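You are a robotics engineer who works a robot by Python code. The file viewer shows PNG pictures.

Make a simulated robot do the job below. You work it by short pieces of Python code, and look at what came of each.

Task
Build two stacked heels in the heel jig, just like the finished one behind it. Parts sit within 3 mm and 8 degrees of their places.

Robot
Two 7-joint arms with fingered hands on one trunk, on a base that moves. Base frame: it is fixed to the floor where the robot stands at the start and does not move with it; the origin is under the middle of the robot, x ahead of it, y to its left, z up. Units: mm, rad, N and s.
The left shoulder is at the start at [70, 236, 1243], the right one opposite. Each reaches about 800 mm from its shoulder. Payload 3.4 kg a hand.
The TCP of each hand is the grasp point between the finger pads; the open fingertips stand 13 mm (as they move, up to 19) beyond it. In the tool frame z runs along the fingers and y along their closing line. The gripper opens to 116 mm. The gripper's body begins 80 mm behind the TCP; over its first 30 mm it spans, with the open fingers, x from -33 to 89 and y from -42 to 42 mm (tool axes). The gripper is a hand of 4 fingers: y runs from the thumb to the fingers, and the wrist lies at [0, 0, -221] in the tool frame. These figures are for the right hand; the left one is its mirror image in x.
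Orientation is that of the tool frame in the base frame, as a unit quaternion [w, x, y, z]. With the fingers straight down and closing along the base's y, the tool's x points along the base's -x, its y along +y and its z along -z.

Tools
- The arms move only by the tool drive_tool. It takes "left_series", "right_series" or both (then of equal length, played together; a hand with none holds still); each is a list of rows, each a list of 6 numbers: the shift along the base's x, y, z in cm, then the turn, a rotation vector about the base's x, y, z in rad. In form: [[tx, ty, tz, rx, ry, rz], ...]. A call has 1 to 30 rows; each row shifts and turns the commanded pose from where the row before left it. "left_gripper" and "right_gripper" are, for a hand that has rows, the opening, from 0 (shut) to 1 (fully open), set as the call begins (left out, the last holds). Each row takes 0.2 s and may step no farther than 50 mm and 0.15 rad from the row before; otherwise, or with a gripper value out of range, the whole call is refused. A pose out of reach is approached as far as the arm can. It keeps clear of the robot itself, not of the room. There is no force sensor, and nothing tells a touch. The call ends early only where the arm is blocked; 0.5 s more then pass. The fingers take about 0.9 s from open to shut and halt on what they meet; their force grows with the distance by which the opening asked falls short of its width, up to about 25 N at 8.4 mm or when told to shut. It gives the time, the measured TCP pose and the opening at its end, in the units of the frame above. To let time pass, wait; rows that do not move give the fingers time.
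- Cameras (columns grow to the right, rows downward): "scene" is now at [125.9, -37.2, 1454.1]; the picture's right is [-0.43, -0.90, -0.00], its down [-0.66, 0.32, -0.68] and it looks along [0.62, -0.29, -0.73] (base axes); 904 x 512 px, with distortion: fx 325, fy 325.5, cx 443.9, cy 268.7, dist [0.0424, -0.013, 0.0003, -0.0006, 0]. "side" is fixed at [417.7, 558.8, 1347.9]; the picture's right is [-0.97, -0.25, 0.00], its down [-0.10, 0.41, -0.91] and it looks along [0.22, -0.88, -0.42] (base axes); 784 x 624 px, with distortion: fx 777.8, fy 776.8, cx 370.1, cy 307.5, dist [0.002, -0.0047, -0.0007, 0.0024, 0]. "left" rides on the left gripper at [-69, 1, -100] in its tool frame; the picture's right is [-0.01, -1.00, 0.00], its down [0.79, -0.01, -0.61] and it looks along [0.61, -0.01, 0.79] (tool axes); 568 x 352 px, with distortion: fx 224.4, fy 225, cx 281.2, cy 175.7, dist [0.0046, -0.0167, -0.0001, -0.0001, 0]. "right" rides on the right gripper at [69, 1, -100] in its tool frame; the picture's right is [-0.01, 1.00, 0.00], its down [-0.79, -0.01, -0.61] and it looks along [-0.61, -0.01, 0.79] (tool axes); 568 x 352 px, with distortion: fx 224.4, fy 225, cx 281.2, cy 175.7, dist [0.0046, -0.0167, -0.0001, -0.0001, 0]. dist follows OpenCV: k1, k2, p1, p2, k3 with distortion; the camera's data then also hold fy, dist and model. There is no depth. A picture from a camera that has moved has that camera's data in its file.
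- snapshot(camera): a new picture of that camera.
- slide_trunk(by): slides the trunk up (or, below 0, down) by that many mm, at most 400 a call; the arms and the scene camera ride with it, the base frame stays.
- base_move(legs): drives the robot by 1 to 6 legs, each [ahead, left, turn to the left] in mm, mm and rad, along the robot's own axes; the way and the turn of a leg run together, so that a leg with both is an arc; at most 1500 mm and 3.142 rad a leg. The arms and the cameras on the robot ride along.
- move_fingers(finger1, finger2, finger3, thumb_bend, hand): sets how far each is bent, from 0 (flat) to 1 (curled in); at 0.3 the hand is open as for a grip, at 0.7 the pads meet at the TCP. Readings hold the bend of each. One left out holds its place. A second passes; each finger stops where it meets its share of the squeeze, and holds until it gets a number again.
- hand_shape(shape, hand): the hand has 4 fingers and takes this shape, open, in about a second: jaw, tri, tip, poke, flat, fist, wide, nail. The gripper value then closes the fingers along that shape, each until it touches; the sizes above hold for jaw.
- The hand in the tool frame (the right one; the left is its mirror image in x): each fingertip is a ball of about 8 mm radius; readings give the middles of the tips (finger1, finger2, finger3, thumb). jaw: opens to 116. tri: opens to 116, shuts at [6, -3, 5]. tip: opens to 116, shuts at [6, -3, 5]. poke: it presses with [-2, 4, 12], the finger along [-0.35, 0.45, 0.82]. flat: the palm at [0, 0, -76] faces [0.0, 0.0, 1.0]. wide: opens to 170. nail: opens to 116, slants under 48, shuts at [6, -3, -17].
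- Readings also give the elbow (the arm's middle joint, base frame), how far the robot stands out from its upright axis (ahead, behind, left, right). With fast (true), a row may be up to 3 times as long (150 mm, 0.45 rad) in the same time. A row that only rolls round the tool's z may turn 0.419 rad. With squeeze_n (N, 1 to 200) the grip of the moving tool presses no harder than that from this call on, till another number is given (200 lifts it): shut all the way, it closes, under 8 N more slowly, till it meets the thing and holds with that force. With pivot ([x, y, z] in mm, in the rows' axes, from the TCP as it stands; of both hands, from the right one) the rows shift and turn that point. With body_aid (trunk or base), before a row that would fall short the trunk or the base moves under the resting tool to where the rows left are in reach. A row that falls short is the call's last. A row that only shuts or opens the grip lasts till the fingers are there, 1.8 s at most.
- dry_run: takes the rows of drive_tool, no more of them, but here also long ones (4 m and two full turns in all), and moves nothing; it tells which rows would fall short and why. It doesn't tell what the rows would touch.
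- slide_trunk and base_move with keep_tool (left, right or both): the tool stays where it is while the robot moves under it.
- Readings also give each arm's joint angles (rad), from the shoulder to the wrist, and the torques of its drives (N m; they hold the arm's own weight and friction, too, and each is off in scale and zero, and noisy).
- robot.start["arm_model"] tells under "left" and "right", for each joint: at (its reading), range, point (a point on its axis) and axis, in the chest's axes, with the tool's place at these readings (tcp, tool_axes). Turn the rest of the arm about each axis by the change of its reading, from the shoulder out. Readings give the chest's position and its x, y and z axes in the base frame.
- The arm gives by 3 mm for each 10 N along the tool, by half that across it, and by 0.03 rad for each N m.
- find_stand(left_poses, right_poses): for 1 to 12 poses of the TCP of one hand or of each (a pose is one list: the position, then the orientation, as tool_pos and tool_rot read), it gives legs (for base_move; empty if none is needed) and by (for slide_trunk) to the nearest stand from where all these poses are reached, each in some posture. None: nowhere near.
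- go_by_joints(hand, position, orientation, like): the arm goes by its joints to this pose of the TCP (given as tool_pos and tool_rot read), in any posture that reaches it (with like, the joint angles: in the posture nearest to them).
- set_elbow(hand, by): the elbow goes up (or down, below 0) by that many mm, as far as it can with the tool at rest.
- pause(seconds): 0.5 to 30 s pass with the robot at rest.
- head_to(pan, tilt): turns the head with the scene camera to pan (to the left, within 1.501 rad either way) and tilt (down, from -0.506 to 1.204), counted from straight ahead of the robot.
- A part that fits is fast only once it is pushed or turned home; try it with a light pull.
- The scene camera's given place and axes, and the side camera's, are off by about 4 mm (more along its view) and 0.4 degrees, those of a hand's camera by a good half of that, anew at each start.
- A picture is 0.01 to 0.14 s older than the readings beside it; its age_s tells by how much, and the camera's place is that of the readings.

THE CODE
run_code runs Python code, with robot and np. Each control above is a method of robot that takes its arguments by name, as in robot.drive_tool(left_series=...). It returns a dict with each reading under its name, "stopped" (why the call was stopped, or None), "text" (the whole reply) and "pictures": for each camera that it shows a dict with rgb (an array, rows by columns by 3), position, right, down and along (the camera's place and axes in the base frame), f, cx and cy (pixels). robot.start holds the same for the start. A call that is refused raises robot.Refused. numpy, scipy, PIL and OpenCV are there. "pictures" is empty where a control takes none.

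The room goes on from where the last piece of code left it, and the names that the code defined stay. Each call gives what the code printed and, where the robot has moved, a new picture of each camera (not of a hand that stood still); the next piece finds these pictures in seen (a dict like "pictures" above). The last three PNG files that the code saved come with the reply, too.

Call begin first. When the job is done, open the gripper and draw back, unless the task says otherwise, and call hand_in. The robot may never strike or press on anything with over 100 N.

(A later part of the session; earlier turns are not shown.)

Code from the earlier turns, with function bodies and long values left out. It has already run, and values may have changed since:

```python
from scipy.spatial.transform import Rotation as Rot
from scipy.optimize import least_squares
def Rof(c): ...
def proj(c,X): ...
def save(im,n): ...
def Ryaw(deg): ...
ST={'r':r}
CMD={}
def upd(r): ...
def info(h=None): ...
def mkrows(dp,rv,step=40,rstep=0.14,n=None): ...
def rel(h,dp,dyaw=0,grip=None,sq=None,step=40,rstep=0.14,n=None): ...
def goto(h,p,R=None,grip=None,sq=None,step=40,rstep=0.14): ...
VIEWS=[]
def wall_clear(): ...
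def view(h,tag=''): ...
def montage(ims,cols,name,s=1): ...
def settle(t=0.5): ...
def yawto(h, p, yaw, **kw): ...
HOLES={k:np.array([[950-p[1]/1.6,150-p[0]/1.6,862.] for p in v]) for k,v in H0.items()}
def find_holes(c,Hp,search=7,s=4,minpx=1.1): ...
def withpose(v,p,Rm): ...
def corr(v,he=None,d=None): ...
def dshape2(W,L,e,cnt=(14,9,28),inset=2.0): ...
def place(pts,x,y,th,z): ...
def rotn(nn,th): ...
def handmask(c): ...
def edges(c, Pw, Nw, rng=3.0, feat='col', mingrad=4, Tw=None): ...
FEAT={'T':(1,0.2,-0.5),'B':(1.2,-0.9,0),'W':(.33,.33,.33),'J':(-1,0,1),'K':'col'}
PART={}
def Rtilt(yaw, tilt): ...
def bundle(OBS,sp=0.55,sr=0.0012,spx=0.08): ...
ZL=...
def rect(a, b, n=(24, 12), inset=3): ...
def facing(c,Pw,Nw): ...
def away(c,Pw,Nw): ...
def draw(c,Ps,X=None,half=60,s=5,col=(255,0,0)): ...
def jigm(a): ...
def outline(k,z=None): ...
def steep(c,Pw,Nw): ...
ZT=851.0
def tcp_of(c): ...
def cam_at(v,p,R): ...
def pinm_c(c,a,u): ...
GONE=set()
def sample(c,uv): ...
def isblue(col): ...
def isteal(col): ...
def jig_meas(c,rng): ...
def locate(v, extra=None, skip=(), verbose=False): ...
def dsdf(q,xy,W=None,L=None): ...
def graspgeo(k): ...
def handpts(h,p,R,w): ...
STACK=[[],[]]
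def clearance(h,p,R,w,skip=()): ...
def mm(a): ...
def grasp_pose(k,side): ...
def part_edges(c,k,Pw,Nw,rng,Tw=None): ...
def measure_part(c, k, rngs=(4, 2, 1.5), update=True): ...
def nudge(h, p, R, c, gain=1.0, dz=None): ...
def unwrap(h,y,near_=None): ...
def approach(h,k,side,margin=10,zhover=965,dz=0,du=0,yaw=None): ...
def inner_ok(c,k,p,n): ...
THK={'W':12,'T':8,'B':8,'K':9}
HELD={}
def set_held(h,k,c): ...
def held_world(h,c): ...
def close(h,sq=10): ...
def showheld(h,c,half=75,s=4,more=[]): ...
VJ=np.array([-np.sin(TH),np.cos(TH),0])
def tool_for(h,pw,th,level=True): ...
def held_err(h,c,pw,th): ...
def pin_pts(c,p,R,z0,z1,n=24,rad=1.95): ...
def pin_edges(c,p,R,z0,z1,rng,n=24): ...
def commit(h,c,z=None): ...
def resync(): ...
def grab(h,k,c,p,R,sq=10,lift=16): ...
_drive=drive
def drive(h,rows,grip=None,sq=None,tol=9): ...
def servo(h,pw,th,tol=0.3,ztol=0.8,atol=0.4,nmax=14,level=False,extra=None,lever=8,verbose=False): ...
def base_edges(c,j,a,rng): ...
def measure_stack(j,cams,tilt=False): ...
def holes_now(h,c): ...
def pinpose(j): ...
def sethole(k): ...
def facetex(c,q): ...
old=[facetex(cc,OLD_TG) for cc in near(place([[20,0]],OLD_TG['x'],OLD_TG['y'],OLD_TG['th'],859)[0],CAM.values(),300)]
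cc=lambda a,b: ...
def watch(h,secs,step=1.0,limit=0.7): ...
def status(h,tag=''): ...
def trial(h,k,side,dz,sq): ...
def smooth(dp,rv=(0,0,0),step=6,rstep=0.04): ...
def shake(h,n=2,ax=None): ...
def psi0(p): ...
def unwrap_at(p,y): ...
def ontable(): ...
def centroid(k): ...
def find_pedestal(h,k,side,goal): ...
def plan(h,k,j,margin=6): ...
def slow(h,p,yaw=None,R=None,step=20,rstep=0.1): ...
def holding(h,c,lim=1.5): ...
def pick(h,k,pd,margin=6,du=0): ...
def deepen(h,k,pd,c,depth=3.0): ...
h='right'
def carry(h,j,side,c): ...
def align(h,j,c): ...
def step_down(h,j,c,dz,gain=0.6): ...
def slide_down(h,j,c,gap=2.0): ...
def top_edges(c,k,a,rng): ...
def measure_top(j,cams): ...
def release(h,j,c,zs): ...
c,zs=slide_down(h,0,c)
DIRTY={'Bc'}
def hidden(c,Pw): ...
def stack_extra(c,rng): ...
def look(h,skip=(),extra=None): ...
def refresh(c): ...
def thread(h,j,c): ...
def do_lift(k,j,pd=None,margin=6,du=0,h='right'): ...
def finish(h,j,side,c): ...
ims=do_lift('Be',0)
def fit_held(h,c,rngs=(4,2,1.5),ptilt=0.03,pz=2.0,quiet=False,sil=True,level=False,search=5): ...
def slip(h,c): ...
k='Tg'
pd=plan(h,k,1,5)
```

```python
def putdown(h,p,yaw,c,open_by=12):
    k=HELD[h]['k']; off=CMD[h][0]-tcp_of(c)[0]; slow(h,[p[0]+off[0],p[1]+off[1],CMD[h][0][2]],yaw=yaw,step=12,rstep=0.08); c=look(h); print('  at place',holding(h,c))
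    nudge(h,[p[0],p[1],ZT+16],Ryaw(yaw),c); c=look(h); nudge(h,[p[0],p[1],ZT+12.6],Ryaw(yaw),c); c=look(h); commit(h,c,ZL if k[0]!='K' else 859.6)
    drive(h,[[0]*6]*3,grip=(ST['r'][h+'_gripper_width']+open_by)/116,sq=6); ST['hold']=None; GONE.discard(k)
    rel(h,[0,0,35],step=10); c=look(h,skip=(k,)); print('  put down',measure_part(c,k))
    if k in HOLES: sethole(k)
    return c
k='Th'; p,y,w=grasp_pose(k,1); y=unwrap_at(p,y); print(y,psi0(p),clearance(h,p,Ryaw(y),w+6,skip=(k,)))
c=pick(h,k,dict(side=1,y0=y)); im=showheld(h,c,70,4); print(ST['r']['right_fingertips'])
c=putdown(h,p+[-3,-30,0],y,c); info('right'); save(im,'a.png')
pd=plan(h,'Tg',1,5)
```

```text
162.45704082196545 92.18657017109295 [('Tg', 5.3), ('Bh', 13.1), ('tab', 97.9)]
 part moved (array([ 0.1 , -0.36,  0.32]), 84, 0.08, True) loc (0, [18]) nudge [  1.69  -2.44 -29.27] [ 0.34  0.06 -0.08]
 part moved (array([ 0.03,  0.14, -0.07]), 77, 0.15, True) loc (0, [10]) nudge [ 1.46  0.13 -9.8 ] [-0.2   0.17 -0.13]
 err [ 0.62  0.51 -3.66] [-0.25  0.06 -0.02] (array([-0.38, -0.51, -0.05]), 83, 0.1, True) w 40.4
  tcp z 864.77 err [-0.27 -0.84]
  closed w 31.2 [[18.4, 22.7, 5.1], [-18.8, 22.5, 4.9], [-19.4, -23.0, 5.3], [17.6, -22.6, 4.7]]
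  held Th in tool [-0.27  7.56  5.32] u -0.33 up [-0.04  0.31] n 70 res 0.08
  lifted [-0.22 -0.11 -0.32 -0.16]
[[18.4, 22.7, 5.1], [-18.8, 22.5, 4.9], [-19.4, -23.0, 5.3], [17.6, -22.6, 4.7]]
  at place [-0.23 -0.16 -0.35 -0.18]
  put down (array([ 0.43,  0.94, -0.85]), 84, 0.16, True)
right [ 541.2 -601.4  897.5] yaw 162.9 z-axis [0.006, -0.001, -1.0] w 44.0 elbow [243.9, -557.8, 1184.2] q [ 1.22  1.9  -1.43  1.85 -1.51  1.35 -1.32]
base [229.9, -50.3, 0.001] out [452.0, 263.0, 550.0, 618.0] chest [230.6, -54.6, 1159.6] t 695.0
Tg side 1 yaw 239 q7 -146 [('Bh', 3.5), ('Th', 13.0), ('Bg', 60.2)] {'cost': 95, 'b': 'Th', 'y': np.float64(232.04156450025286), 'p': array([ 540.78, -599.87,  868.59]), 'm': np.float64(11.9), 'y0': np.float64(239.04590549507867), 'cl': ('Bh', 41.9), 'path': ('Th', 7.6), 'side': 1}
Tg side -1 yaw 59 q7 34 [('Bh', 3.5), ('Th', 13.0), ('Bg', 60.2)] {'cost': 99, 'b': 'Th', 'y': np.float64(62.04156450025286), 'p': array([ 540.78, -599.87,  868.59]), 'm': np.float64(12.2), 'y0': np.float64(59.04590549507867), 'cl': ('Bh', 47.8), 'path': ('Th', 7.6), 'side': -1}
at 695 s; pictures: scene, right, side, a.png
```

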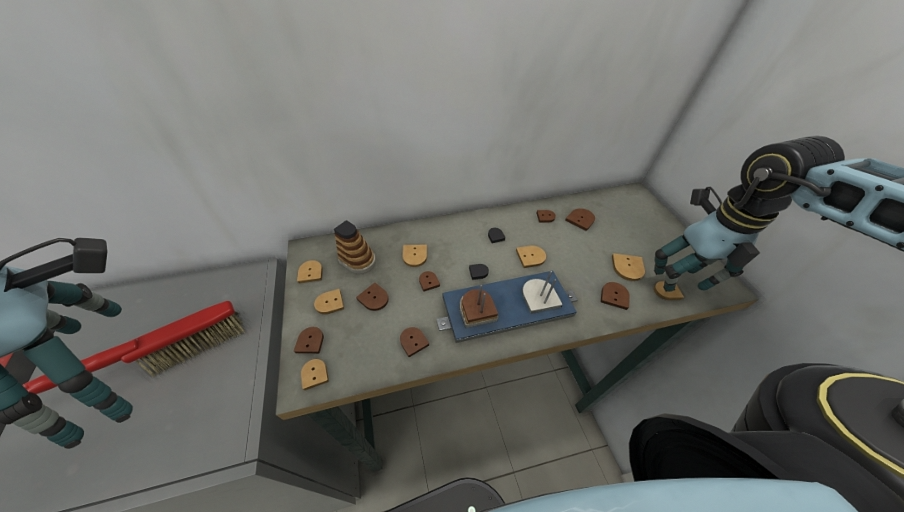

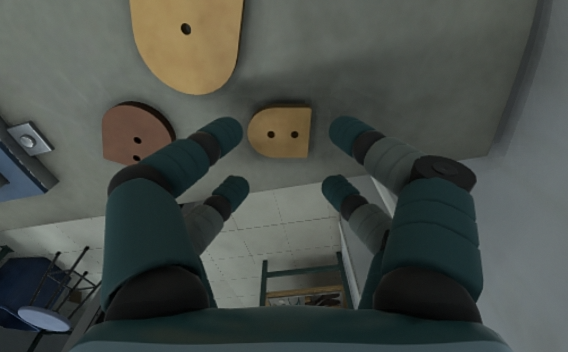

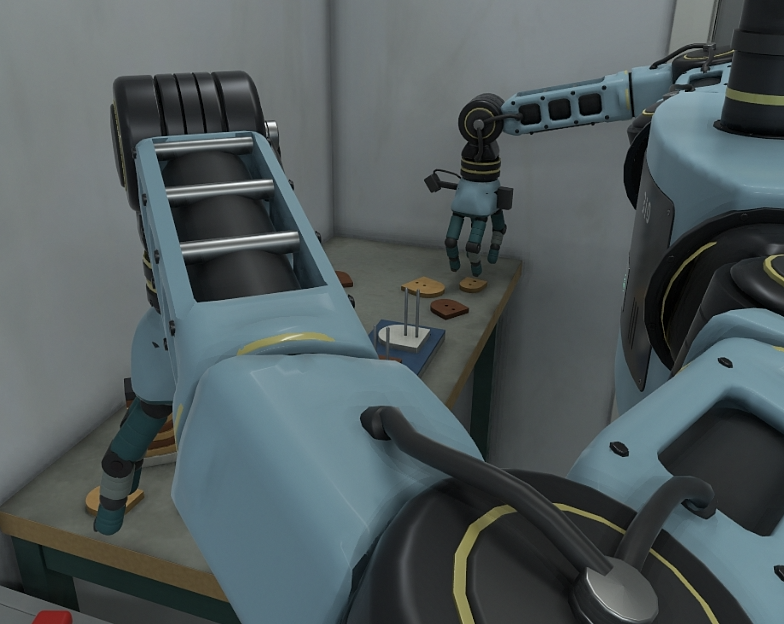

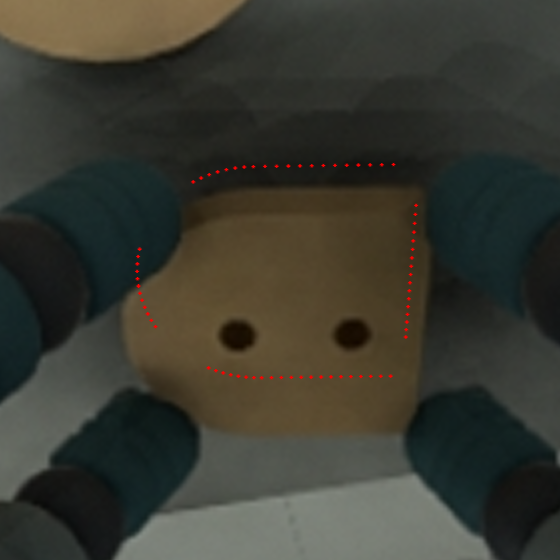

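```python
k='Tg'
c=pick(h,k,pd,5); ST['hold']=h; c,ims=deepen(h,k,pd,c,depth=3.7); DIRTY.add(pd['b'])
slow(h,[*CMD[h][0][:2],985]); c=look(h); print(holding(h,c))
slow(h,[690,-330,1020],yaw=180); c=look(h); print(holding(h,c)); fit_held(h,c); info()
for y in (90,180,270,0):
    rows=[[1,9,2,0,0,float(np.radians(y-180))],[0,0,0,np.pi/2,0,0]]
    print('right',y,robot.dry_run(right_series=rows)['text'][:330])
for y in (0,-90,90):
    d=(np.array([700,-120,1040])-CMD['left'][0])/10
    rows=[[*map(float,d),0,0,float(np.radians(y+75))],[0,0,0,-np.pi/2,0,0],[0,-11,0,0,0,0]]
    print('left',y,robot.dry_run(left_series=rows)['text'][:330])
```

```text
part moved (array([ 0.29, -0.32, -0.04]), 84, 0.07, True) loc (1, [0]) nudge [  0.56  -2.84 -27.97] [-0.26  0.04 -0.49]
 part moved (array([-0.21, -0.  , -0.1 ]), 84, 0.11, True) loc (1, [0]) nudge [ 1.47  0.54 -9.64] [ 0.2   0.09 -0.05]
 err [-0.69 -0.33 -5.78] [-0.2   0.25 -0.07] (array([ 0.16, -0.52, -0.47]), 84, 0.28, True) w 58.1
  tcp z 863.28 err [0.21 0.13]
  closed w 51.2 [[18.6, 34.2, 5.7], [-18.9, 34.5, 5.4], [-19.3, -34.3, 4.4], [18.0, -33.8, 5.0]]
  held Tg in tool [-0.47 17.99  4.92] u 0.45 up [-0.04 -0.03] n 72 res 0.16
  lifted [-0.21 -0.05 -0.25 -0.12]
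  over pedestal [-0.2  -0.07 -0.23 -0.18]
  pressed: tcp z err -1.57 [-0.26  0.12]
  held Tg in tool [ 0.02 17.87 -0.45] u 1.13 up [0.2  0.25] n 66 res 0.13
  off pedestal [-0.04 -0.54 -0.04 -0.53]
  held Tg in tool [ 0.14 17.87 -0.16] u 0.82 up [ 1.18 -0.23] n 66 res 0.12
[-0.04 -0.53  0.11 -0.41]
[-0.05 -0.47  0.1  -0.35]
  held Tg in tool [ 0.1  17.93  0.33] u 0.97 up [0.59 0.3 ] n 61 res 0.08
left [ 600.6  202.7 1038.7] yaw -75.1 z-axis [0.002, -0.001, -1.0] w 116.0 elbow [412.5, 433.9, 1185.1] q [ 1.72  1.24 -1.4   2.2  -1.34  1.79 -1.9 ]
right [ 687.3 -327.7 1017.8] yaw -180.0 z-axis [-0.002, -0.002, -1.0] w 49.8 elbow [458.3, -508.9, 1145.0] q [ 1.36  1.03 -1.08  1.85 -1.59  1.89 -0.78]
base [229.9, -50.3, 0.001] out [553.0, 263.0, 552.0, 531.0] chest [232.4, -53.7, 1164.7] t 725.7
right 90 every row is in reach
right fingertips at the last pose, as now bent (base frame): [[664.0, -233.0, 1018.0], [665.0, -233.0, 1056.0], [730.0, -234.0, 1056.0], [731.0, -234.0, 1018.0]]
right 180 every row is in reach
right fingertips at the last pose, as now bent (base frame): [[717.0, -233.0, 1003.0], [679.0, -233.0, 1004.0], [679.0, -234.0, 1069.0], [717.0, -234.0, 1070.0]]
right 270 every row is in reach
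right fingertips at the last pose, as now bent (base frame): [[732.0, -233.0, 1056.0], [731.0, -233.0, 1018.0], [666.0, -234.0, 1018.0], [665.0, -234.0, 1056.0]]
right 0 every row is in reach
right fingertips at the last pose, as now bent (base frame): [[679.0, -233.0, 1071.0], [717.0, -233.0, 1070.0], [717.0, -234.0, 1005.0], [679.0, -234.0, 1004.0]]
left 0 every row is in reach
left fingertips at the last pose, as now bent (base frame): [[718.0, -236.0, 974.0], [680.0, -236.0, 974.0], [680.0, -236.0, 1106.0], [718.0, -236.0, 1106.0]]
left -90 every row is in reach
left fingertips at the last pose, as now bent (base frame): [[765.0, -236.0, 1059.0], [765.0, -236.0, 1021.0], [633.0, -236.0, 1021.0], [633.0, -236.0, 1059.0]]
left 90 every row is in reach
left fingertips at the last pose, as now bent (base frame): [[633.0, -236.0, 1021.0], [633.0, -236.0, 1059.0], [765.0, -236.0, 1059.0], [765.0, -236.0, 1021.0]]
at 726 s; pictures: scene, right, side
```

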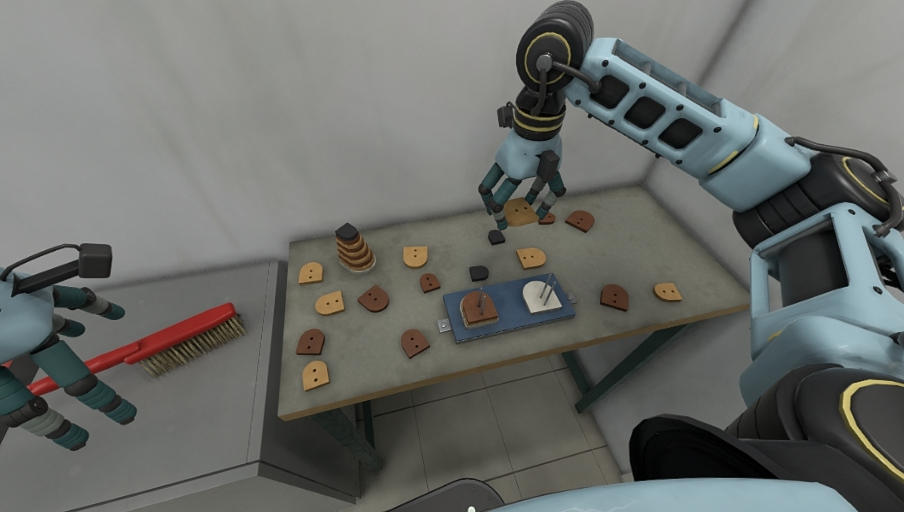

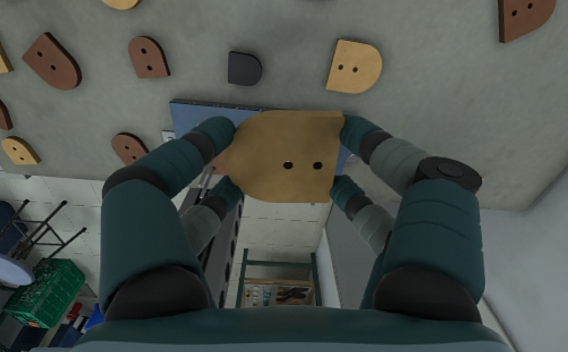

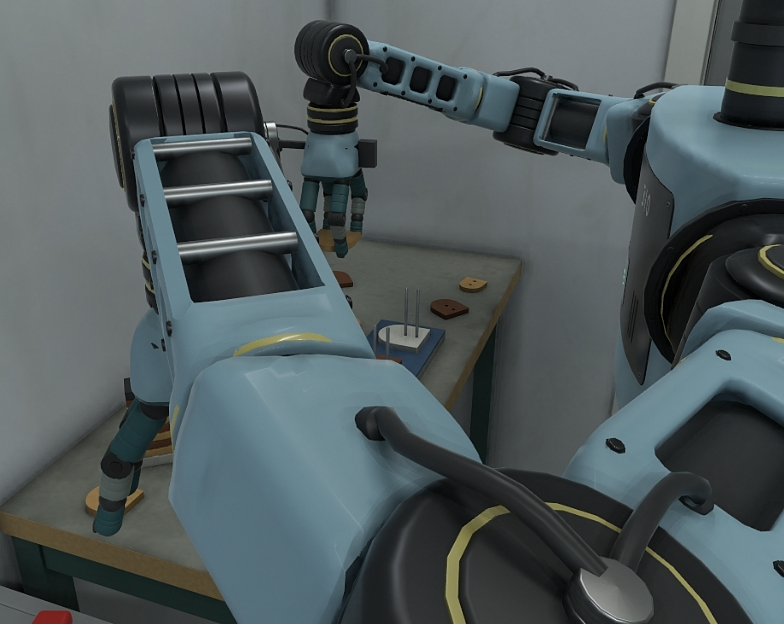

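```python
def drive(h,rows,grip=None,sq=None,tol=9):
    r=_drive(h,rows,grip,sq,tol); e=r[h+'_elbow']
    if (e[2]<1040 and e[0]>450) or e[2]<960 or wall_clear()<30: print('ELBOW',e,wall_clear()); raise RuntimeError('elbow')
    return r
def local(c,p,R):
    return withpose(c,R.inv().apply(c['position']-p),R.inv().as_matrix()@Rof(c))
RX=lambda d:Rot.from_euler('x',d,degrees=True)
slow('right',[700,-260,1035],R=RX(90)*Ryaw(180),rstep=0.07); info('right')
cr=look('right'); pw,Rw=held_world('right',cr); fit_held('right',local(cr,pw,Rw)); pw,Rw=held_world('right',cr)
pf=pw+Rw.apply([0,0,-8]); Rf=Rw*RX(180); print(pf,Rf.as_matrix())
GL=dict(k='Tg',p=np.array([15,0,1.6]),R=Rot.from_matrix(np.array([[-1,0,0],[0,1,0],[0,0,-1.]]).T))
def left_goal(pf,Rf,back):
    R=Rf*GL['R'].inv(); return pf-R.apply(GL['p']+[0,0,back]),R
p,R=left_goal(pf,Rf,45); print(p,np.degrees((R*(RX(-90)*Ryaw(-90)).inv()).as_rotvec()))
goto('left',[660,20,1060],Ryaw(-90),grip=68/116,sq=6); goto('left',[p[0],p[1]+90,p[2]],R); goto('left',p,R,step=20); info()
def see_left(pf,Rf,search=8):
    settle(); cl=corr(view('left')); pl,Rl=tcp_of(cl); HELD['left']=dict(k='Tg',p=Rl.inv().apply(pf-pl),R=Rl.inv()*Rf)
    loc=local(cl,pf,Rf); fit_held('left',loc,search=search,ptilt=0.01); pf2,Rf2=held_world('left',cl); print('   seen off by',pf2-pf,np.degrees((Rf2*Rf.inv()).as_rotvec()),'holes',HELD['left']['holes'] is not None)
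    return cl,pf2,Rf2,showheld('left',loc,90,3)
cl,pf2,Rf2,im=see_left(pf,Rf); save(im,'a.png')
```

```text
right [ 697.1 -256.3 1033.4] yaw -116.6 z-axis [0.003, 1.0, -0.004] w 50.6 elbow [397.4, -533.9, 1076.4] q [ 0.7   1.16 -0.84  1.54 -0.28  1.3  -1.69]
base [229.9, -50.3, 0.001] out [563.0, 263.0, 552.0, 546.0] chest [231.7, -54.1, 1161.9] t 731.5
  held Tg in tool [ 0.08 17.79  0.09] u 0.21 up [ 1.12 -0.95] n 56 res 0.13
[ 697.68 -248.35 1015.7 ] [[-0.    1.   -0.01]
 [ 0.02  0.01  1.  ]
 [ 1.    0.   -0.02]]
[ 696.97 -201.44 1029.69] [-1.24 -0.22  0.8 ]
ELBOW [471.0, 317.4, 994.0] 121.24079999999992
Traceback (most recent call last):
  File "code51", line 16, in <module>
    goto('left',[660,20,1060],Ryaw(-90),grip=68/116,sq=6); goto('left',[p[0],p[1]+90,p[2]],R); goto('left',p,R,step=20); info()
                                                           ~~~~^^^^^^^^^^^^^^^^^^^^^^^^^^^^^^
  File "code6", line 46, in goto
    return drive(h,mkrows(np.array(p,float)-p0,rv,step,rstep),grip,sq)
  File "code51", line 4, in drive
    if (e[2]<1040 and e[0]>450) or e[2]<960 or wall_clear()<30: print('ELBOW',e,wall_clear()); raise RuntimeError('elbow')
                                                                                               ^^^^^^^^^^^^^^^^^^^^^^^^^^^
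RuntimeError: elbow
at 737 s; pictures: scene, right, left, side
```

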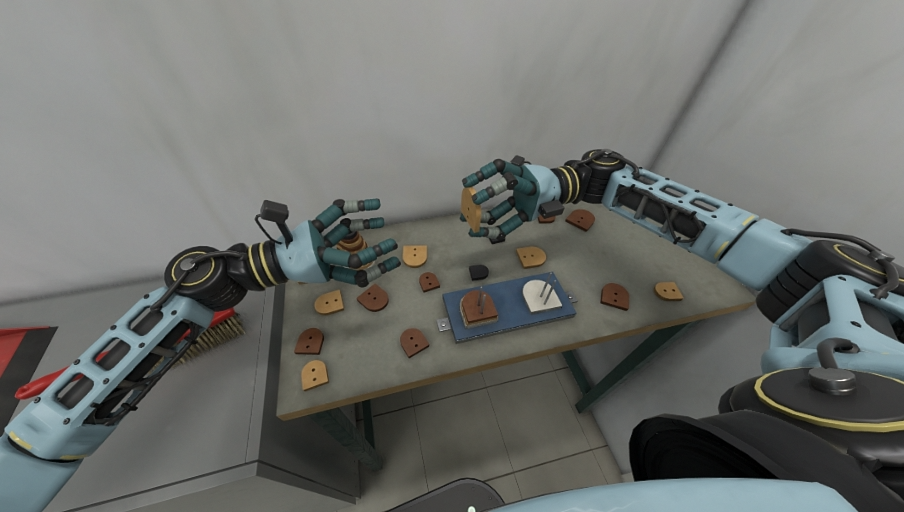

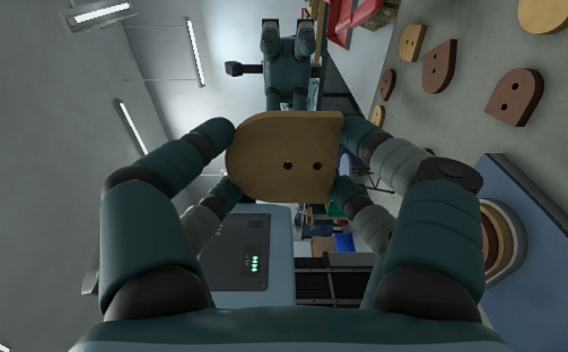

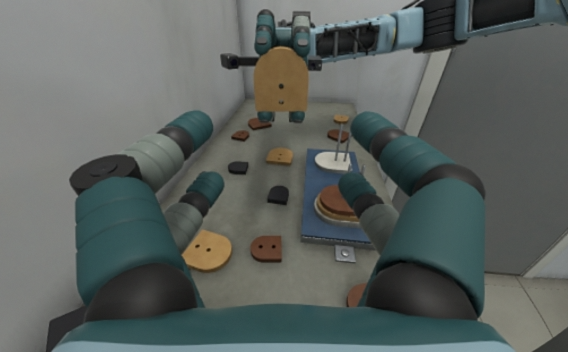

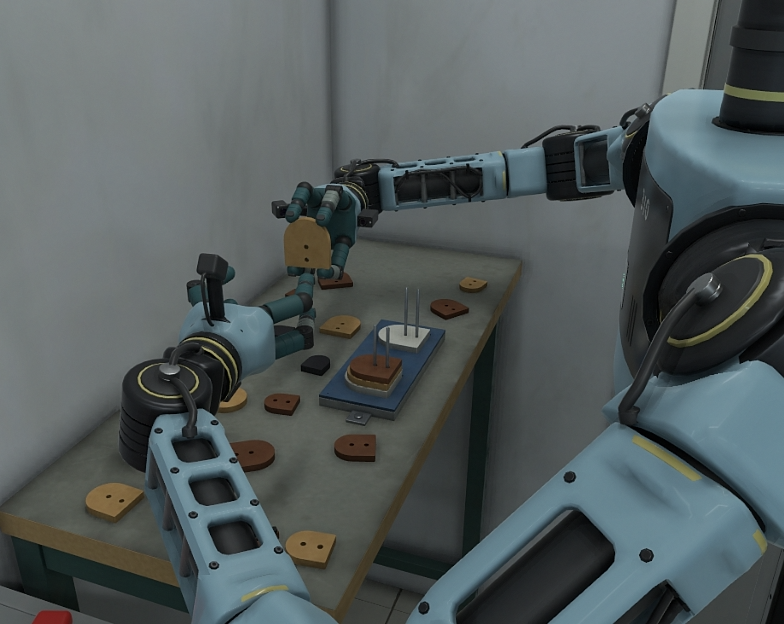

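```python
upd(robot.set_elbow(hand='left',by=110)); info('left')
def see_left(pf,Rf,search=8):
    settle(); cl=corr(view('left')); pl,Rl=tcp_of(cl); HELD['left']=dict(k='Tg',p=Rl.inv().apply(pf-pl),R=Rl.inv()*Rf)
    loc=local(cl,pf,Rf); fit_held('left',loc,search=search,ptilt=0.01); pf2,Rf2=held_world('left',cl); print('   seen off by',pf2-pf,np.degrees((Rf2*Rf.inv()).as_rotvec()),'holes',HELD['left']['holes'] is not None)
    return cl,pf2,Rf2,showheld('left',loc,90,3)
def lift_face():
    cr=look('right'); pw,Rw=held_world('right',cr); return pw+Rw.apply([0,0,-8]),Rw*RX(180)
goto('left',p,R,step=20); info('left')
ims=[]
for back in (25,14):
    pf,Rf=lift_face(); cl,pf2,Rf2,im=see_left(pf,Rf); ims.append(im); pg,Rg=left_goal(pf2,Rf,back); print(nudge('left',pg,Rg,cl))
pf,Rf=lift_face(); cl,pf2,Rf2,im=see_left(pf,Rf); ims.append(im); info()
montage(ims,3,'a.png')
```

```text
left [ 696.2 -114.8 1028. ] yaw -89.0 z-axis [0.017, -1.0, 0.019] w 68.6 elbow [476.8, 325.8, 1007.7] q [ 0.79  0.64 -1.01  1.73 -0.69  0.68 -3.  ]
base [229.9, -50.3, 0.001] out [563.0, 263.0, 455.0, 547.0] chest [233.4, -54.3, 1161.5] t 737.8
ELBOW [498.9, 257.4, 984.7] 121.976
Traceback (most recent call last):
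  File "code52", line 9, in <module>
    goto('left',p,R,step=20); info('left')
    ~~~~^^^^^^^^^^^^^^^^^^^^
  File "code6", line 46, in goto
    return drive(h,mkrows(np.array(p,float)-p0,rv,step,rstep),grip,sq)
  File "code51", line 4, in drive
    if (e[2]<1040 and e[0]>450) or e[2]<960 or wall_clear()<30: print('ELBOW',e,wall_clear()); raise RuntimeError('elbow')
                                                                                               ^^^^^^^^^^^^^^^^^^^^^^^^^^^
RuntimeError: elbow
at 739 s; pictures: scene, left, side
```

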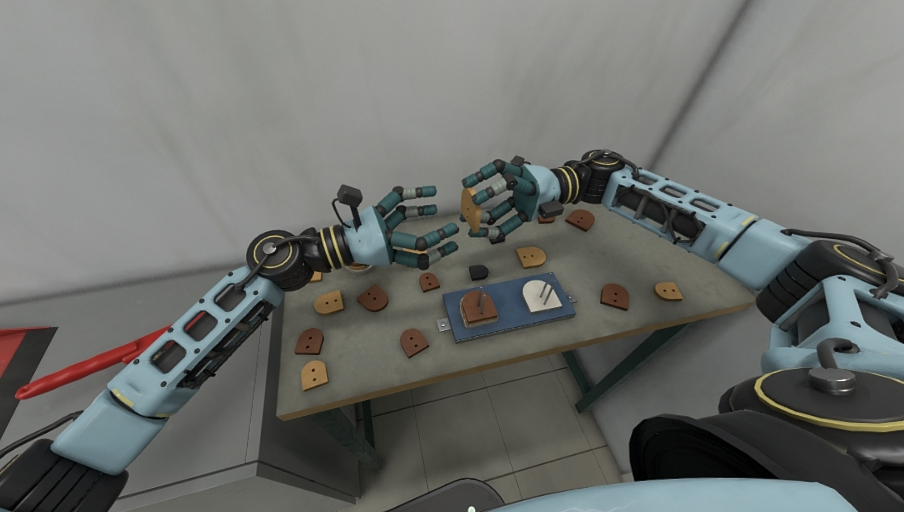

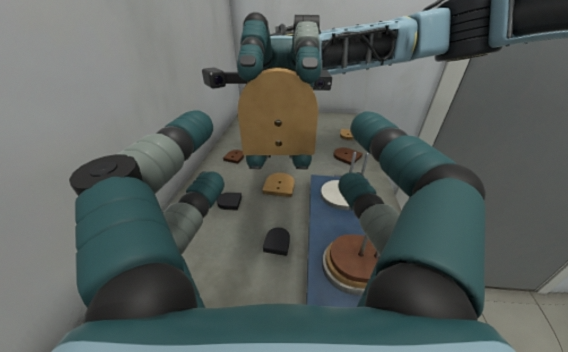

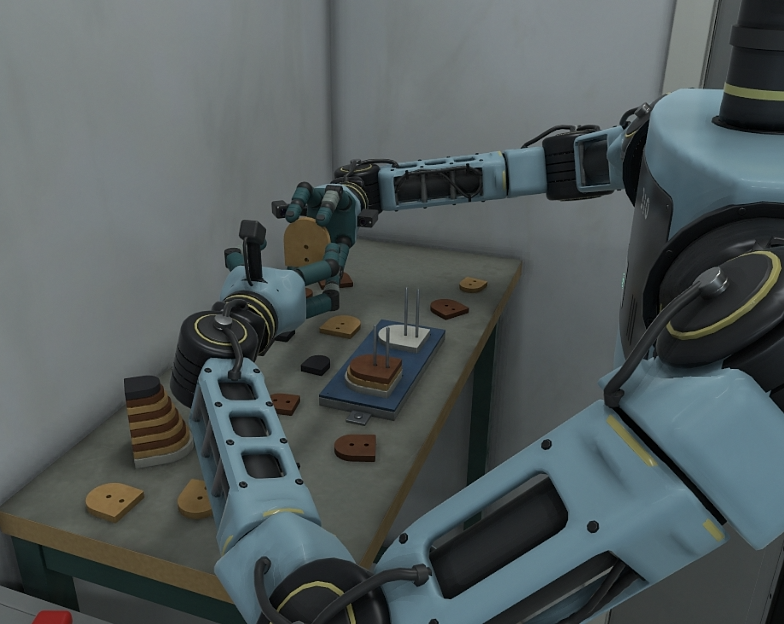

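```python
RY=lambda d:Rot.from_euler('y',d,degrees=True)
_drive('left',mkrows([0,0,0],[0,np.radians(45),0])); slow('right',CMD['right'][0],R=RY(45)*CMD['right'][1],rstep=0.07)
upd(robot.set_elbow(hand='left',by=90)); info()
def drive(h,rows,grip=None,sq=None,tol=9):
    r=_drive(h,rows,grip,sq,tol); e=r[h+'_elbow']
    if (e[2]<1040 and e[0]>450 and e[1]<150) or e[2]<960 or wall_clear()<30: print('ELBOW',e,wall_clear()); raise RuntimeError('elbow')
    return r
ims=[]
for back in (30,18):
    pf,Rf=lift_face(); cl,pf2,Rf2,im=see_left(pf,Rf); ims.append(im); pg,Rg=left_goal(pf2,Rf,back); print(nudge('left',pg,Rg,cl))
pf,Rf=lift_face(); cl,pf2,Rf2,im=see_left(pf,Rf); ims.append(im); info()
montage(ims,3,'a.png')
```

```text
left [ 696.3 -202.8 1030.1] yaw -88.4 z-axis [0.03, -1.0, 0.002] w 68.6 elbow [545.1, 284.6, 1097.5] q [ 1.31  0.48 -1.66  1.61  0.22  0.42 -2.87]
right [ 697.2 -258.3 1031.9] yaw 90.1 z-axis [0.004, 1.0, -0.006] w 50.2 elbow [398.6, -530.8, 1085.3] q [ 0.78  1.18 -0.96  1.53 -0.24  1.3  -0.94]
base [229.9, -50.3, 0.001] out [543.0, 263.0, 398.0, 548.0] chest [232.5, -54.6, 1164.6] t 746.5
  held Tg in tool [15.4  -0.94 46.67] u -57.29 up [0.52 0.15] n 55 res 0.16
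   seen off by [-0.63 -1.06 -0.18] [-0.35  0.52  0.52] holes True
(array([ -0.33, -15.11,   0.32]), array([-0.14,  0.14, -0.27]))
  held Tg in tool [15.87 -1.69 31.43] u -57.29 up [ 0.36 -0.71] n 60 res 0.16
   seen off by [-0.65  0.58 -0.14] [0.02 0.77 0.45] holes True
(array([ -1.71, -11.84,   0.79]), array([ 0.21, -0.13,  0.3 ]))
  held Tg in tool [14.02  0.14 19.39] u -57.29 up [0.3  0.07] n 59 res 0.17
   seen off by [ 0.2  -0.1  -0.59] [0.02 0.82 0.37] holes True
left [ 696.  -230.3 1030. ] yaw -88.3 z-axis [0.03, -1.0, 0.0] w 68.6 elbow [550.9, 262.3, 1087.9] q [ 1.3   0.39 -1.63  1.57  0.18  0.37 -2.83]
right [ 697.2 -258.4 1032. ] yaw 90.4 z-axis [-0.0, 1.0, -0.008] w 50.2 elbow [400.0, -534.4, 1083.3] q [ 0.78  1.19 -0.95  1.54 -0.24  1.29 -0.93]
base [229.9, -50.3, 0.001] out [543.0, 263.0, 375.0, 548.0] chest [233.7, -55.0, 1159.5] t 751.5
at 751 s; pictures: scene, right, left, side, a.png
```

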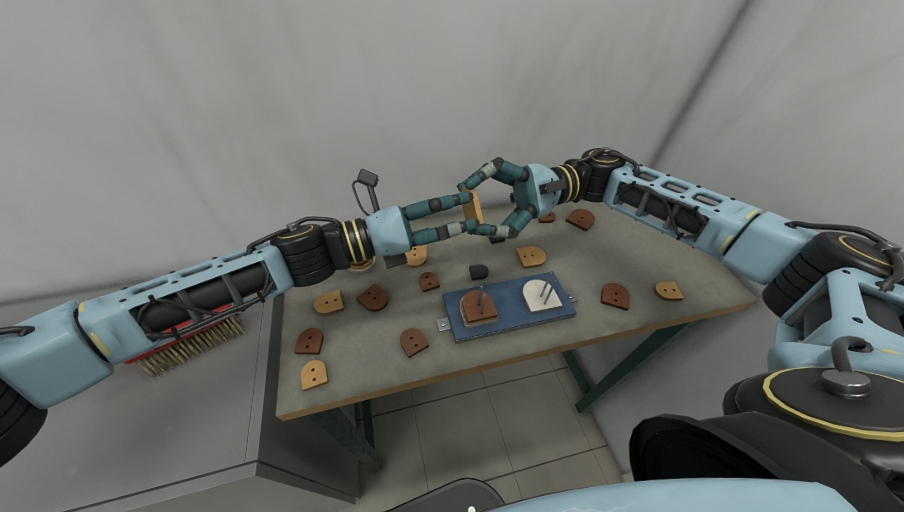

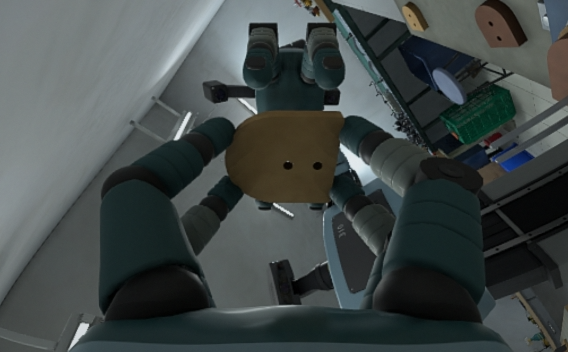

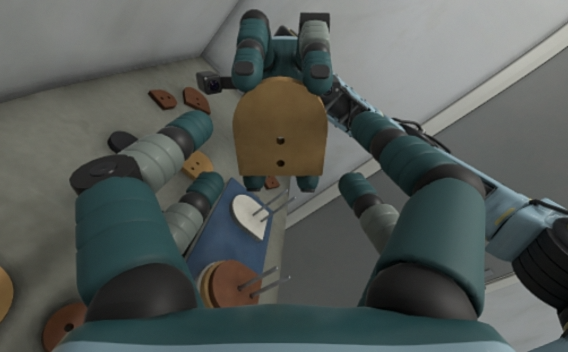

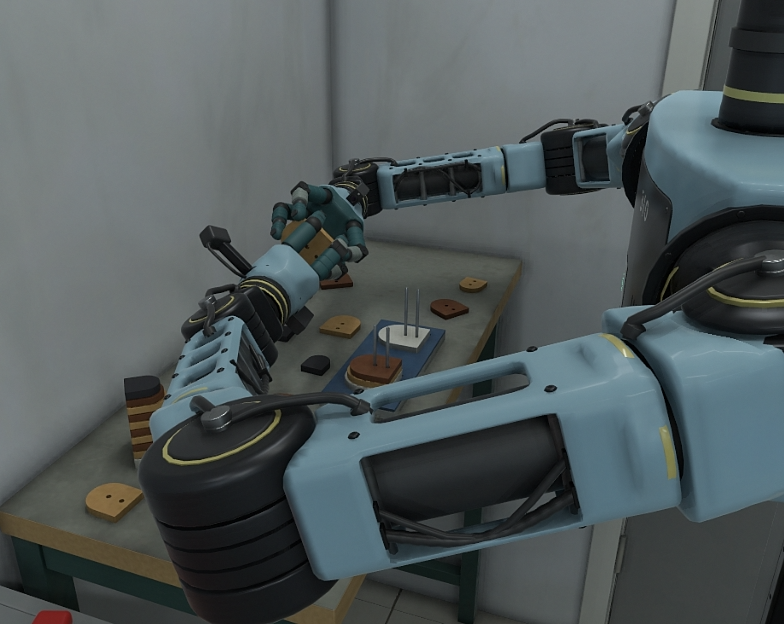

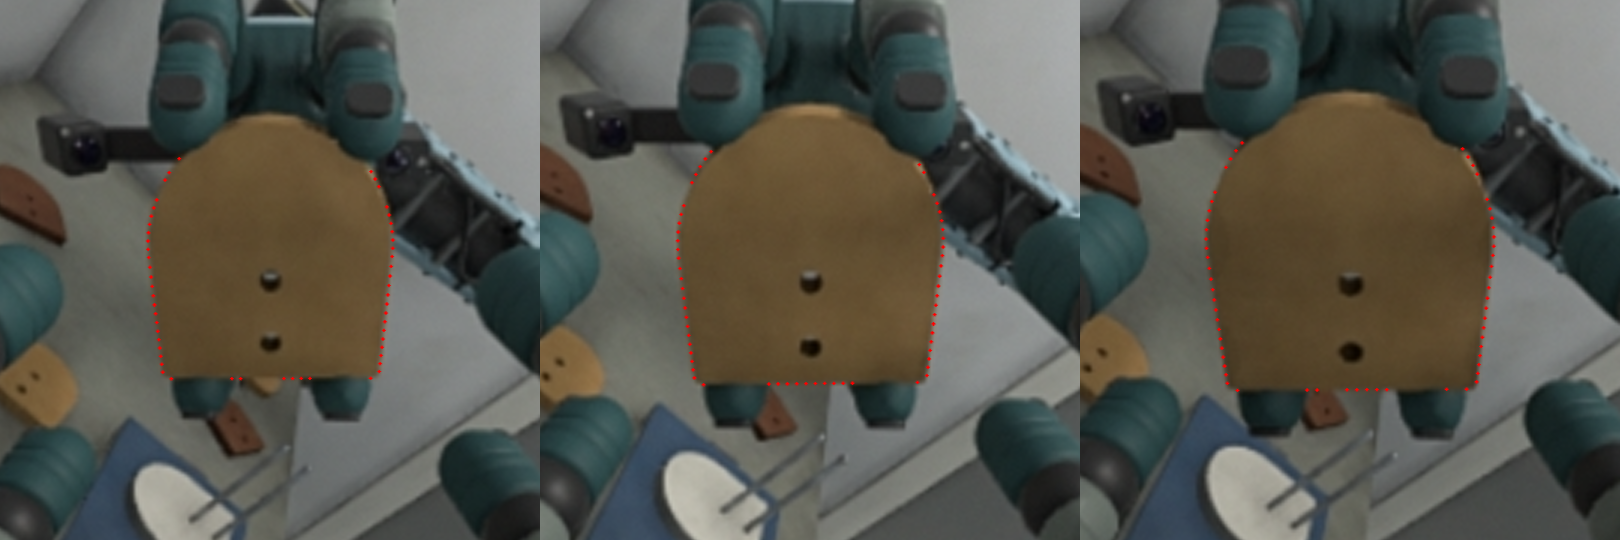

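```python
ims=[]
for back in (7,0,0):
    pg,Rg=left_goal(pf2,Rf,back); print(nudge('left',pg,Rg,cl)); pf,Rf=lift_face(); cl,pf2,Rf2,im=see_left(pf,Rf,5)
    if back==0 and np.abs(HELD['left']['p']-GL['p']).max()<0.8: break
ims.append(im); assert np.abs(HELD['left']['p']-GL['p']).max()<1.5
close('left',5); pf,Rf=lift_face(); cl,pf2,Rf2,im=see_left(pf,Rf,5); ims.append(im); info(); montage(ims,2,'a.png')
```

```text
(array([  1.13, -10.75,   0.55]), array([-0.3 ,  0.01, -0.21]))
  held Tg in tool [14.87  1.49  7.73] u -57.29 up [-0.24 -0.46] n 57 res 0.15
   seen off by [-0.47 -0.14 -0.48] [ 0.41  0.71 -0.1 ] holes True
(array([ 1.22, -6.07, -0.88]), array([ 0.07, -0.23,  0.26]))
  held Tg in tool [15.98 -0.74  1.25] u -57.28 up [-1.    0.05] n 60 res 0.12
   seen off by [ 0.56  0.52 -0.66] [ 0.55  0.72 -0.54] holes True
(array([-1.16,  0.26, -0.23]), array([ 0.11,  0.29, -0.2 ]))
  held Tg in tool [15.36  0.31  2.01] u -57.28 up [-1.14 -0.13] n 60 res 0.13
   seen off by [-0.22 -0.28 -0.25] [ 0.69  0.75 -0.46] holes True
  closed w 47.7 [[-19.3, 32.0, 5.0], [19.1, 34.2, 5.2], [18.5, -32.5, 5.2], [-19.4, -31.2, 4.9]]
  held Tg in tool [15.53  0.    2.06] u -57.28 up [-1.14 -0.41] n 37 res 0.14
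   seen off by [-0.35 -0.56 -0.22] [ 0.91  0.84 -0.3 ] holes True
left [ 695.3 -246.9 1031.1] yaw -89.0 z-axis [0.028, -1.0, 0.01] w 47.7 elbow [553.2, 243.4, 1077.0] q [ 1.24  0.33 -1.57  1.51  0.05  0.37 -2.74]
right [ 697.1 -258.2 1032. ] yaw 90.6 z-axis [-0.002, 1.0, -0.008] w 50.5 elbow [399.3, -532.3, 1087.0] q [ 0.78  1.18 -0.96  1.53 -0.24  1.3  -0.94]
base [229.9, -50.3, 0.001] out [543.0, 263.0, 357.0, 548.0] chest [233.5, -54.7, 1164.0] t 760.2
at 760 s; pictures: scene, left, side, a.png
```

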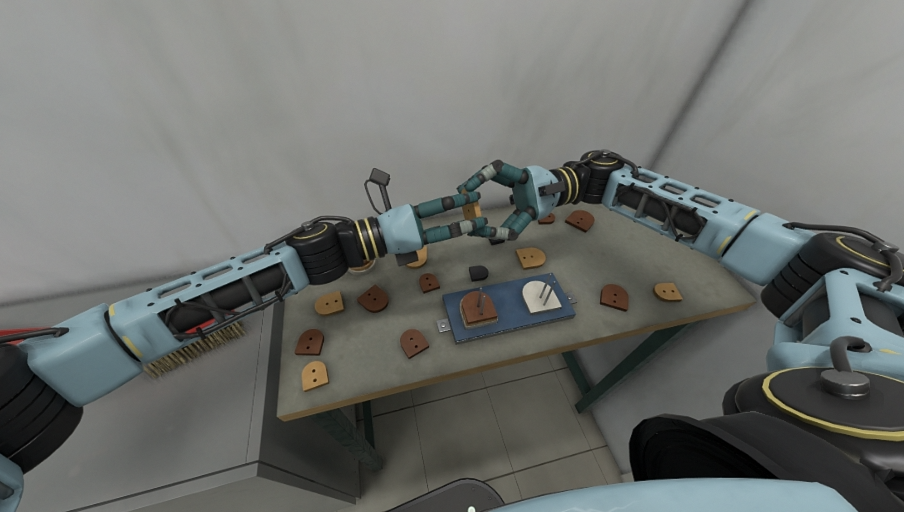

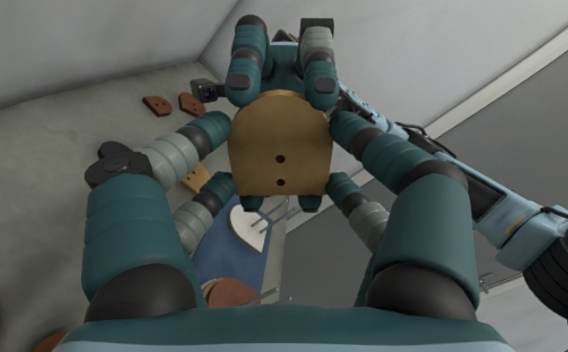

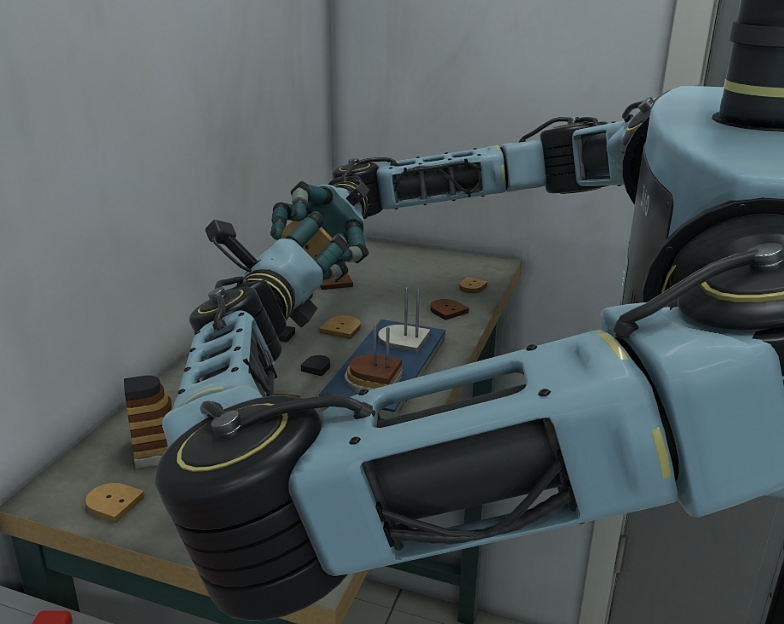

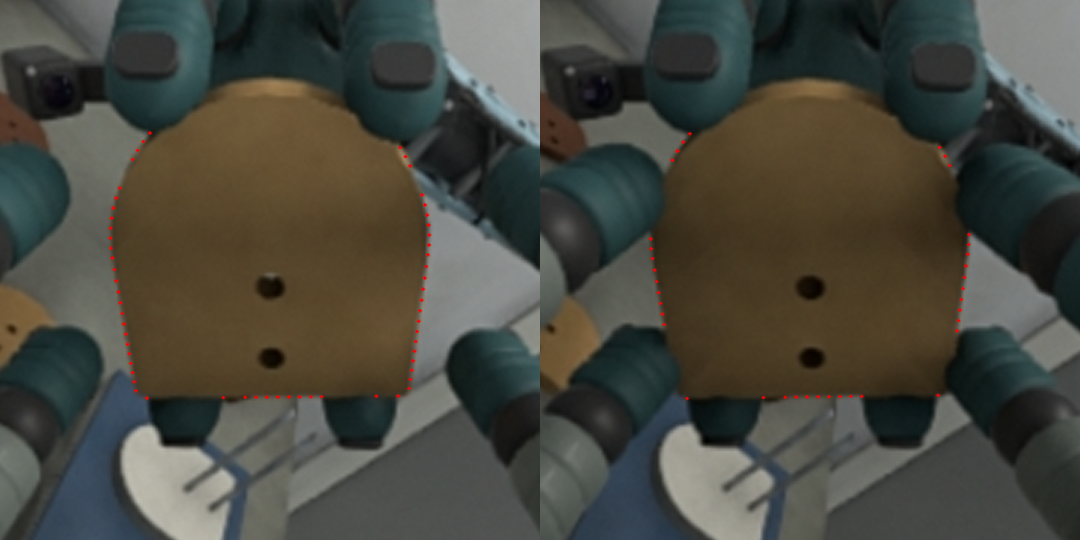

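```python
def check_left(tag):
    settle(); cl=corr(view('left')); pw,Rw=held_world('left',cl); print(tag,ST['r']['left_gripper_width'],end=''); fit_held('left',local(cl,pw,Rw)); assert HELD['left']['holes'] is not None and HELD['left']['p'][2]<4.5; return cl
drive('right',[[0]*6]*3,grip=68/116); ST['hold']=None; check_left('right open')
rel('right',[0,-50,0],step=10); check_left('right back')
slow('left',[680,-130,1020],R=RX(45)*CMD['left'][1],step=15,rstep=0.08); check_left('half'); info('left')
slow('left',[630,-40,990],R=Ryaw(-60),step=15,rstep=0.08); ST['yaw_left']=-60; check_left('down'); info('left')
goto('right',[680,-380,1030],Ryaw(180)); ST['yaw_right']=180; info('right')
for y in (-90,-60,-30,0): print(y,clearance('left',[625,-35,864],Ryaw(y),62,skip=('Td','Tg')))
```

```text
right open 47.7  held Tg in tool [15.6  -0.04  1.95] u -57.29 up [-0.67 -0.48] n 41 res 0.11
right back 47.7  held Tg in tool [15.63 -0.03  2.05] u -57.29 up [-0.53 -0.4 ] n 57 res 0.11
half 46.5  held Tg in tool [19.16  0.25  1.92] u -57.29 up [-1.03 -0.46] n 60 res 0.15
left [ 678.9 -129.9 1019.9] yaw -54.1 z-axis [0.022, -0.709, -0.705] w 46.5 elbow [517.5, 253.0, 1311.9] q [ 2.26  0.33 -2.31  1.81 -0.12  0.46 -1.95]
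base [229.9, -50.3, 0.001] out [542.0, 263.0, 372.0, 553.0] chest [232.5, -54.8, 1161.1] t 767.9
down 46.1  held Tg in tool [19.52  0.25  2.18] u -57.29 up [-0.58  0.61] n 71 res 0.08
left [629.  -41.7 989.5] yaw -59.7 z-axis [0.002, 0.003, -1.0] w 46.1 elbow [486.1, 181.4, 1369.8] q [ 2.48  0.06 -2.34  1.83 -0.62  0.96 -1.56]
base [229.9, -50.3, 0.001] out [542.0, 263.0, 302.0, 553.0] chest [232.7, -55.1, 1162.8] t 771.5
right [ 678.1 -379.2 1028.8] yaw -179.5 z-axis [0.006, 0.0, -1.0] w 67.2 elbow [429.7, -533.1, 1151.7] q [ 1.41  1.18 -1.1   1.85 -1.55  1.89 -0.92]
base [229.9, -50.3, 0.001] out [542.0, 263.0, 302.0, 551.0] chest [231.9, -54.4, 1161.5] t 774.5
-90 [('Bb', 15.7), ('Ba', 26.7), ('Tc', 28.5)]
-60 [('Ba', 11.5), ('Bc', 20.3), ('Tb', 26.6)]
-30 [('Tc', 10.6), ('Ba', 11.4), ('Bc', 12.9)]
0 [('Tc', 7.0), ('Ba', 10.1), ('Bc', 14.5)]
at 775 s; pictures: scene, right, left, side
```

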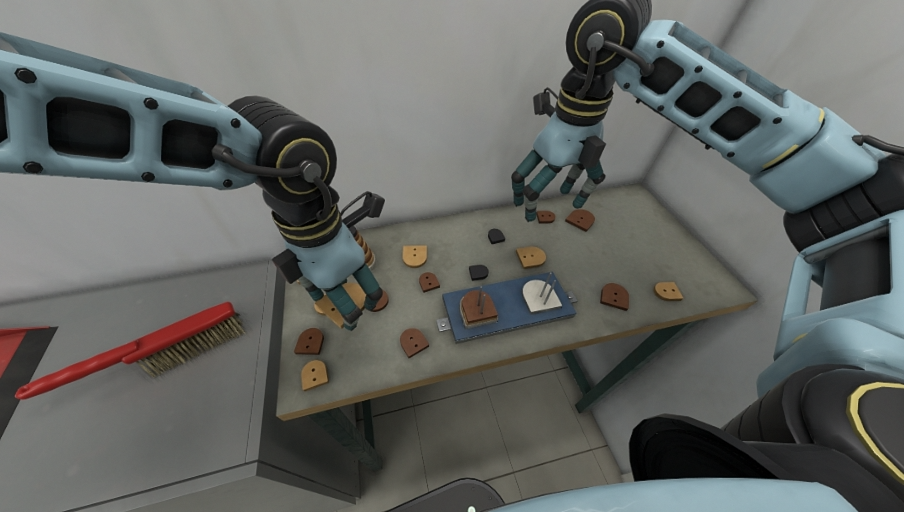

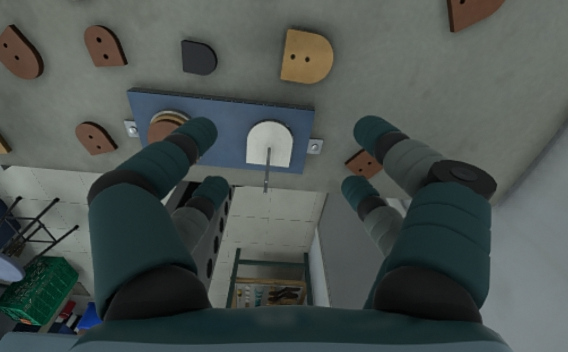

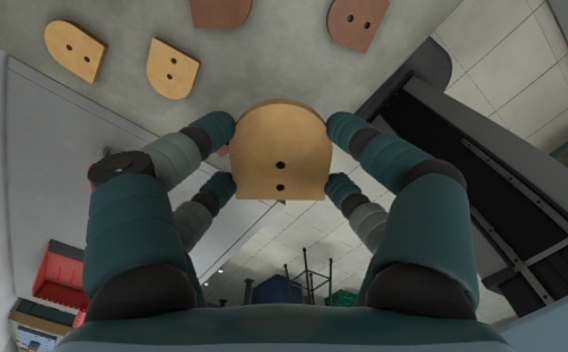

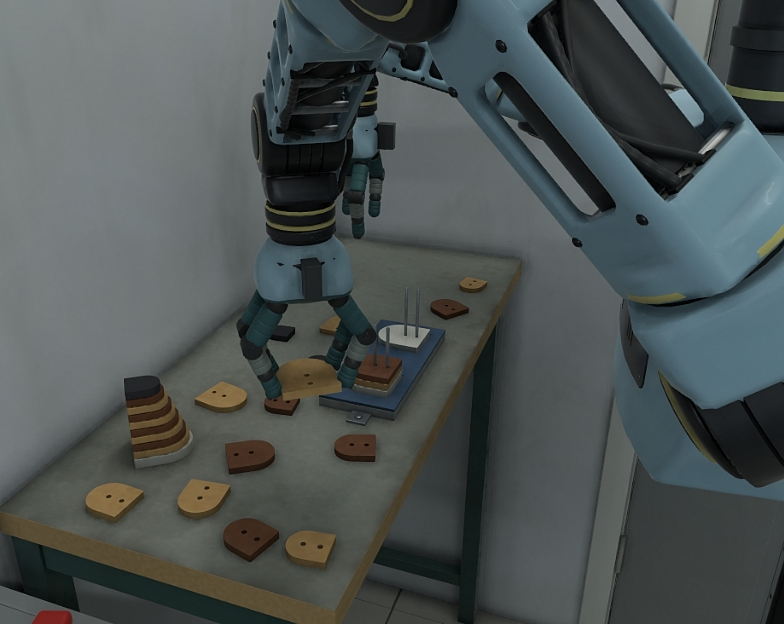

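```python
opts=[]
for y in (-100,-80,-60,-40,-20):
  for x0 in (595,605,615,625):
    for y0 in (-55,-45,-35):
        u=np.array([np.cos(np.radians(y)),np.sin(np.radians(y))]); o=np.array([x0,y0])-19.5*u; PART['Tg'].update(x=o[0],y=o[1],th=np.radians(y),z=ZL)
        pg,yy,w=grasp_pose('Tg',1); a=clearance('left',[x0,y0,864],Ryaw(y),60,skip=('Tg',))[0][1]; b=clearance('right',pg,Ryaw(yy),w+6,skip=('Tg',))[0][1]; opts.append((min(a,b)-0.05*abs(y+60),x0,y0,y,a,b))
best=max(opts); print(best); _,x0,y0,y=best[:4]
slow('left',[x0,y0,895],yaw=y,step=15); check_left('low'); c=look('left',skip=('Tg',))
c=putdown('left',[x0,y0],y,c,open_by=16); print(PART['Tg'])
rel('left',[0,0,45],step=15); c=look('left',skip=('Tg',)); print(measure_part(c,'Tg')); sethole('Tg'); nw=facetex(c,PART['Tg']); print('same face as at the start:',cc(nw,o) if False else np.corrcoef(nw.ravel(),np.mean(old,0).ravel())[0,1])
rel('left',[0,0,70]); yawto('left',[610,215,1040],-75); info()
```

```text
(10.4, 625, -45, -100, 13.7, 12.4)
low 46.0  held Tg in tool [19.7   0.27  2.08] u -57.28 up [-1.15  0.71] n 58 res 0.13
  at place [ 0.02 -0.11  0.01  0.03]
  put down (array([0.04, 0.18, 0.23]), 84, 0.11, True)
{'x': np.float64(628.1483534339233), 'y': np.float64(-24.802490568100858), 'th': np.float64(-1.7375482966672677), 'W': 55, 'L': 60, 'e': 10, 'z': np.float64(858.8876279666908)}
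(array([-0.03,  0.08,  0.01]), 84, 0.08, True)
same face as at the start: 0.1946526477297645
left [ 610.7  212.4 1037.7] yaw -74.9 z-axis [-0.003, -0.01, -1.0] w 62.1 elbow [389.4, 427.1, 1247.7] q [ 2.44  1.19 -2.18  2.15 -1.21  1.58 -2.01]
right [ 677.2 -378.1 1028.9] yaw -179.4 z-axis [0.006, 0.002, -1.0] w 67.2 elbow [430.1, -530.6, 1155.1] q [ 1.41  1.18 -1.1   1.85 -1.55  1.89 -0.92]
base [229.9, -50.3, 0.001] out [543.0, 263.0, 553.0, 550.0] chest [233.0, -54.0, 1161.8] t 789.9
at 790 s; pictures: scene, left, side
```

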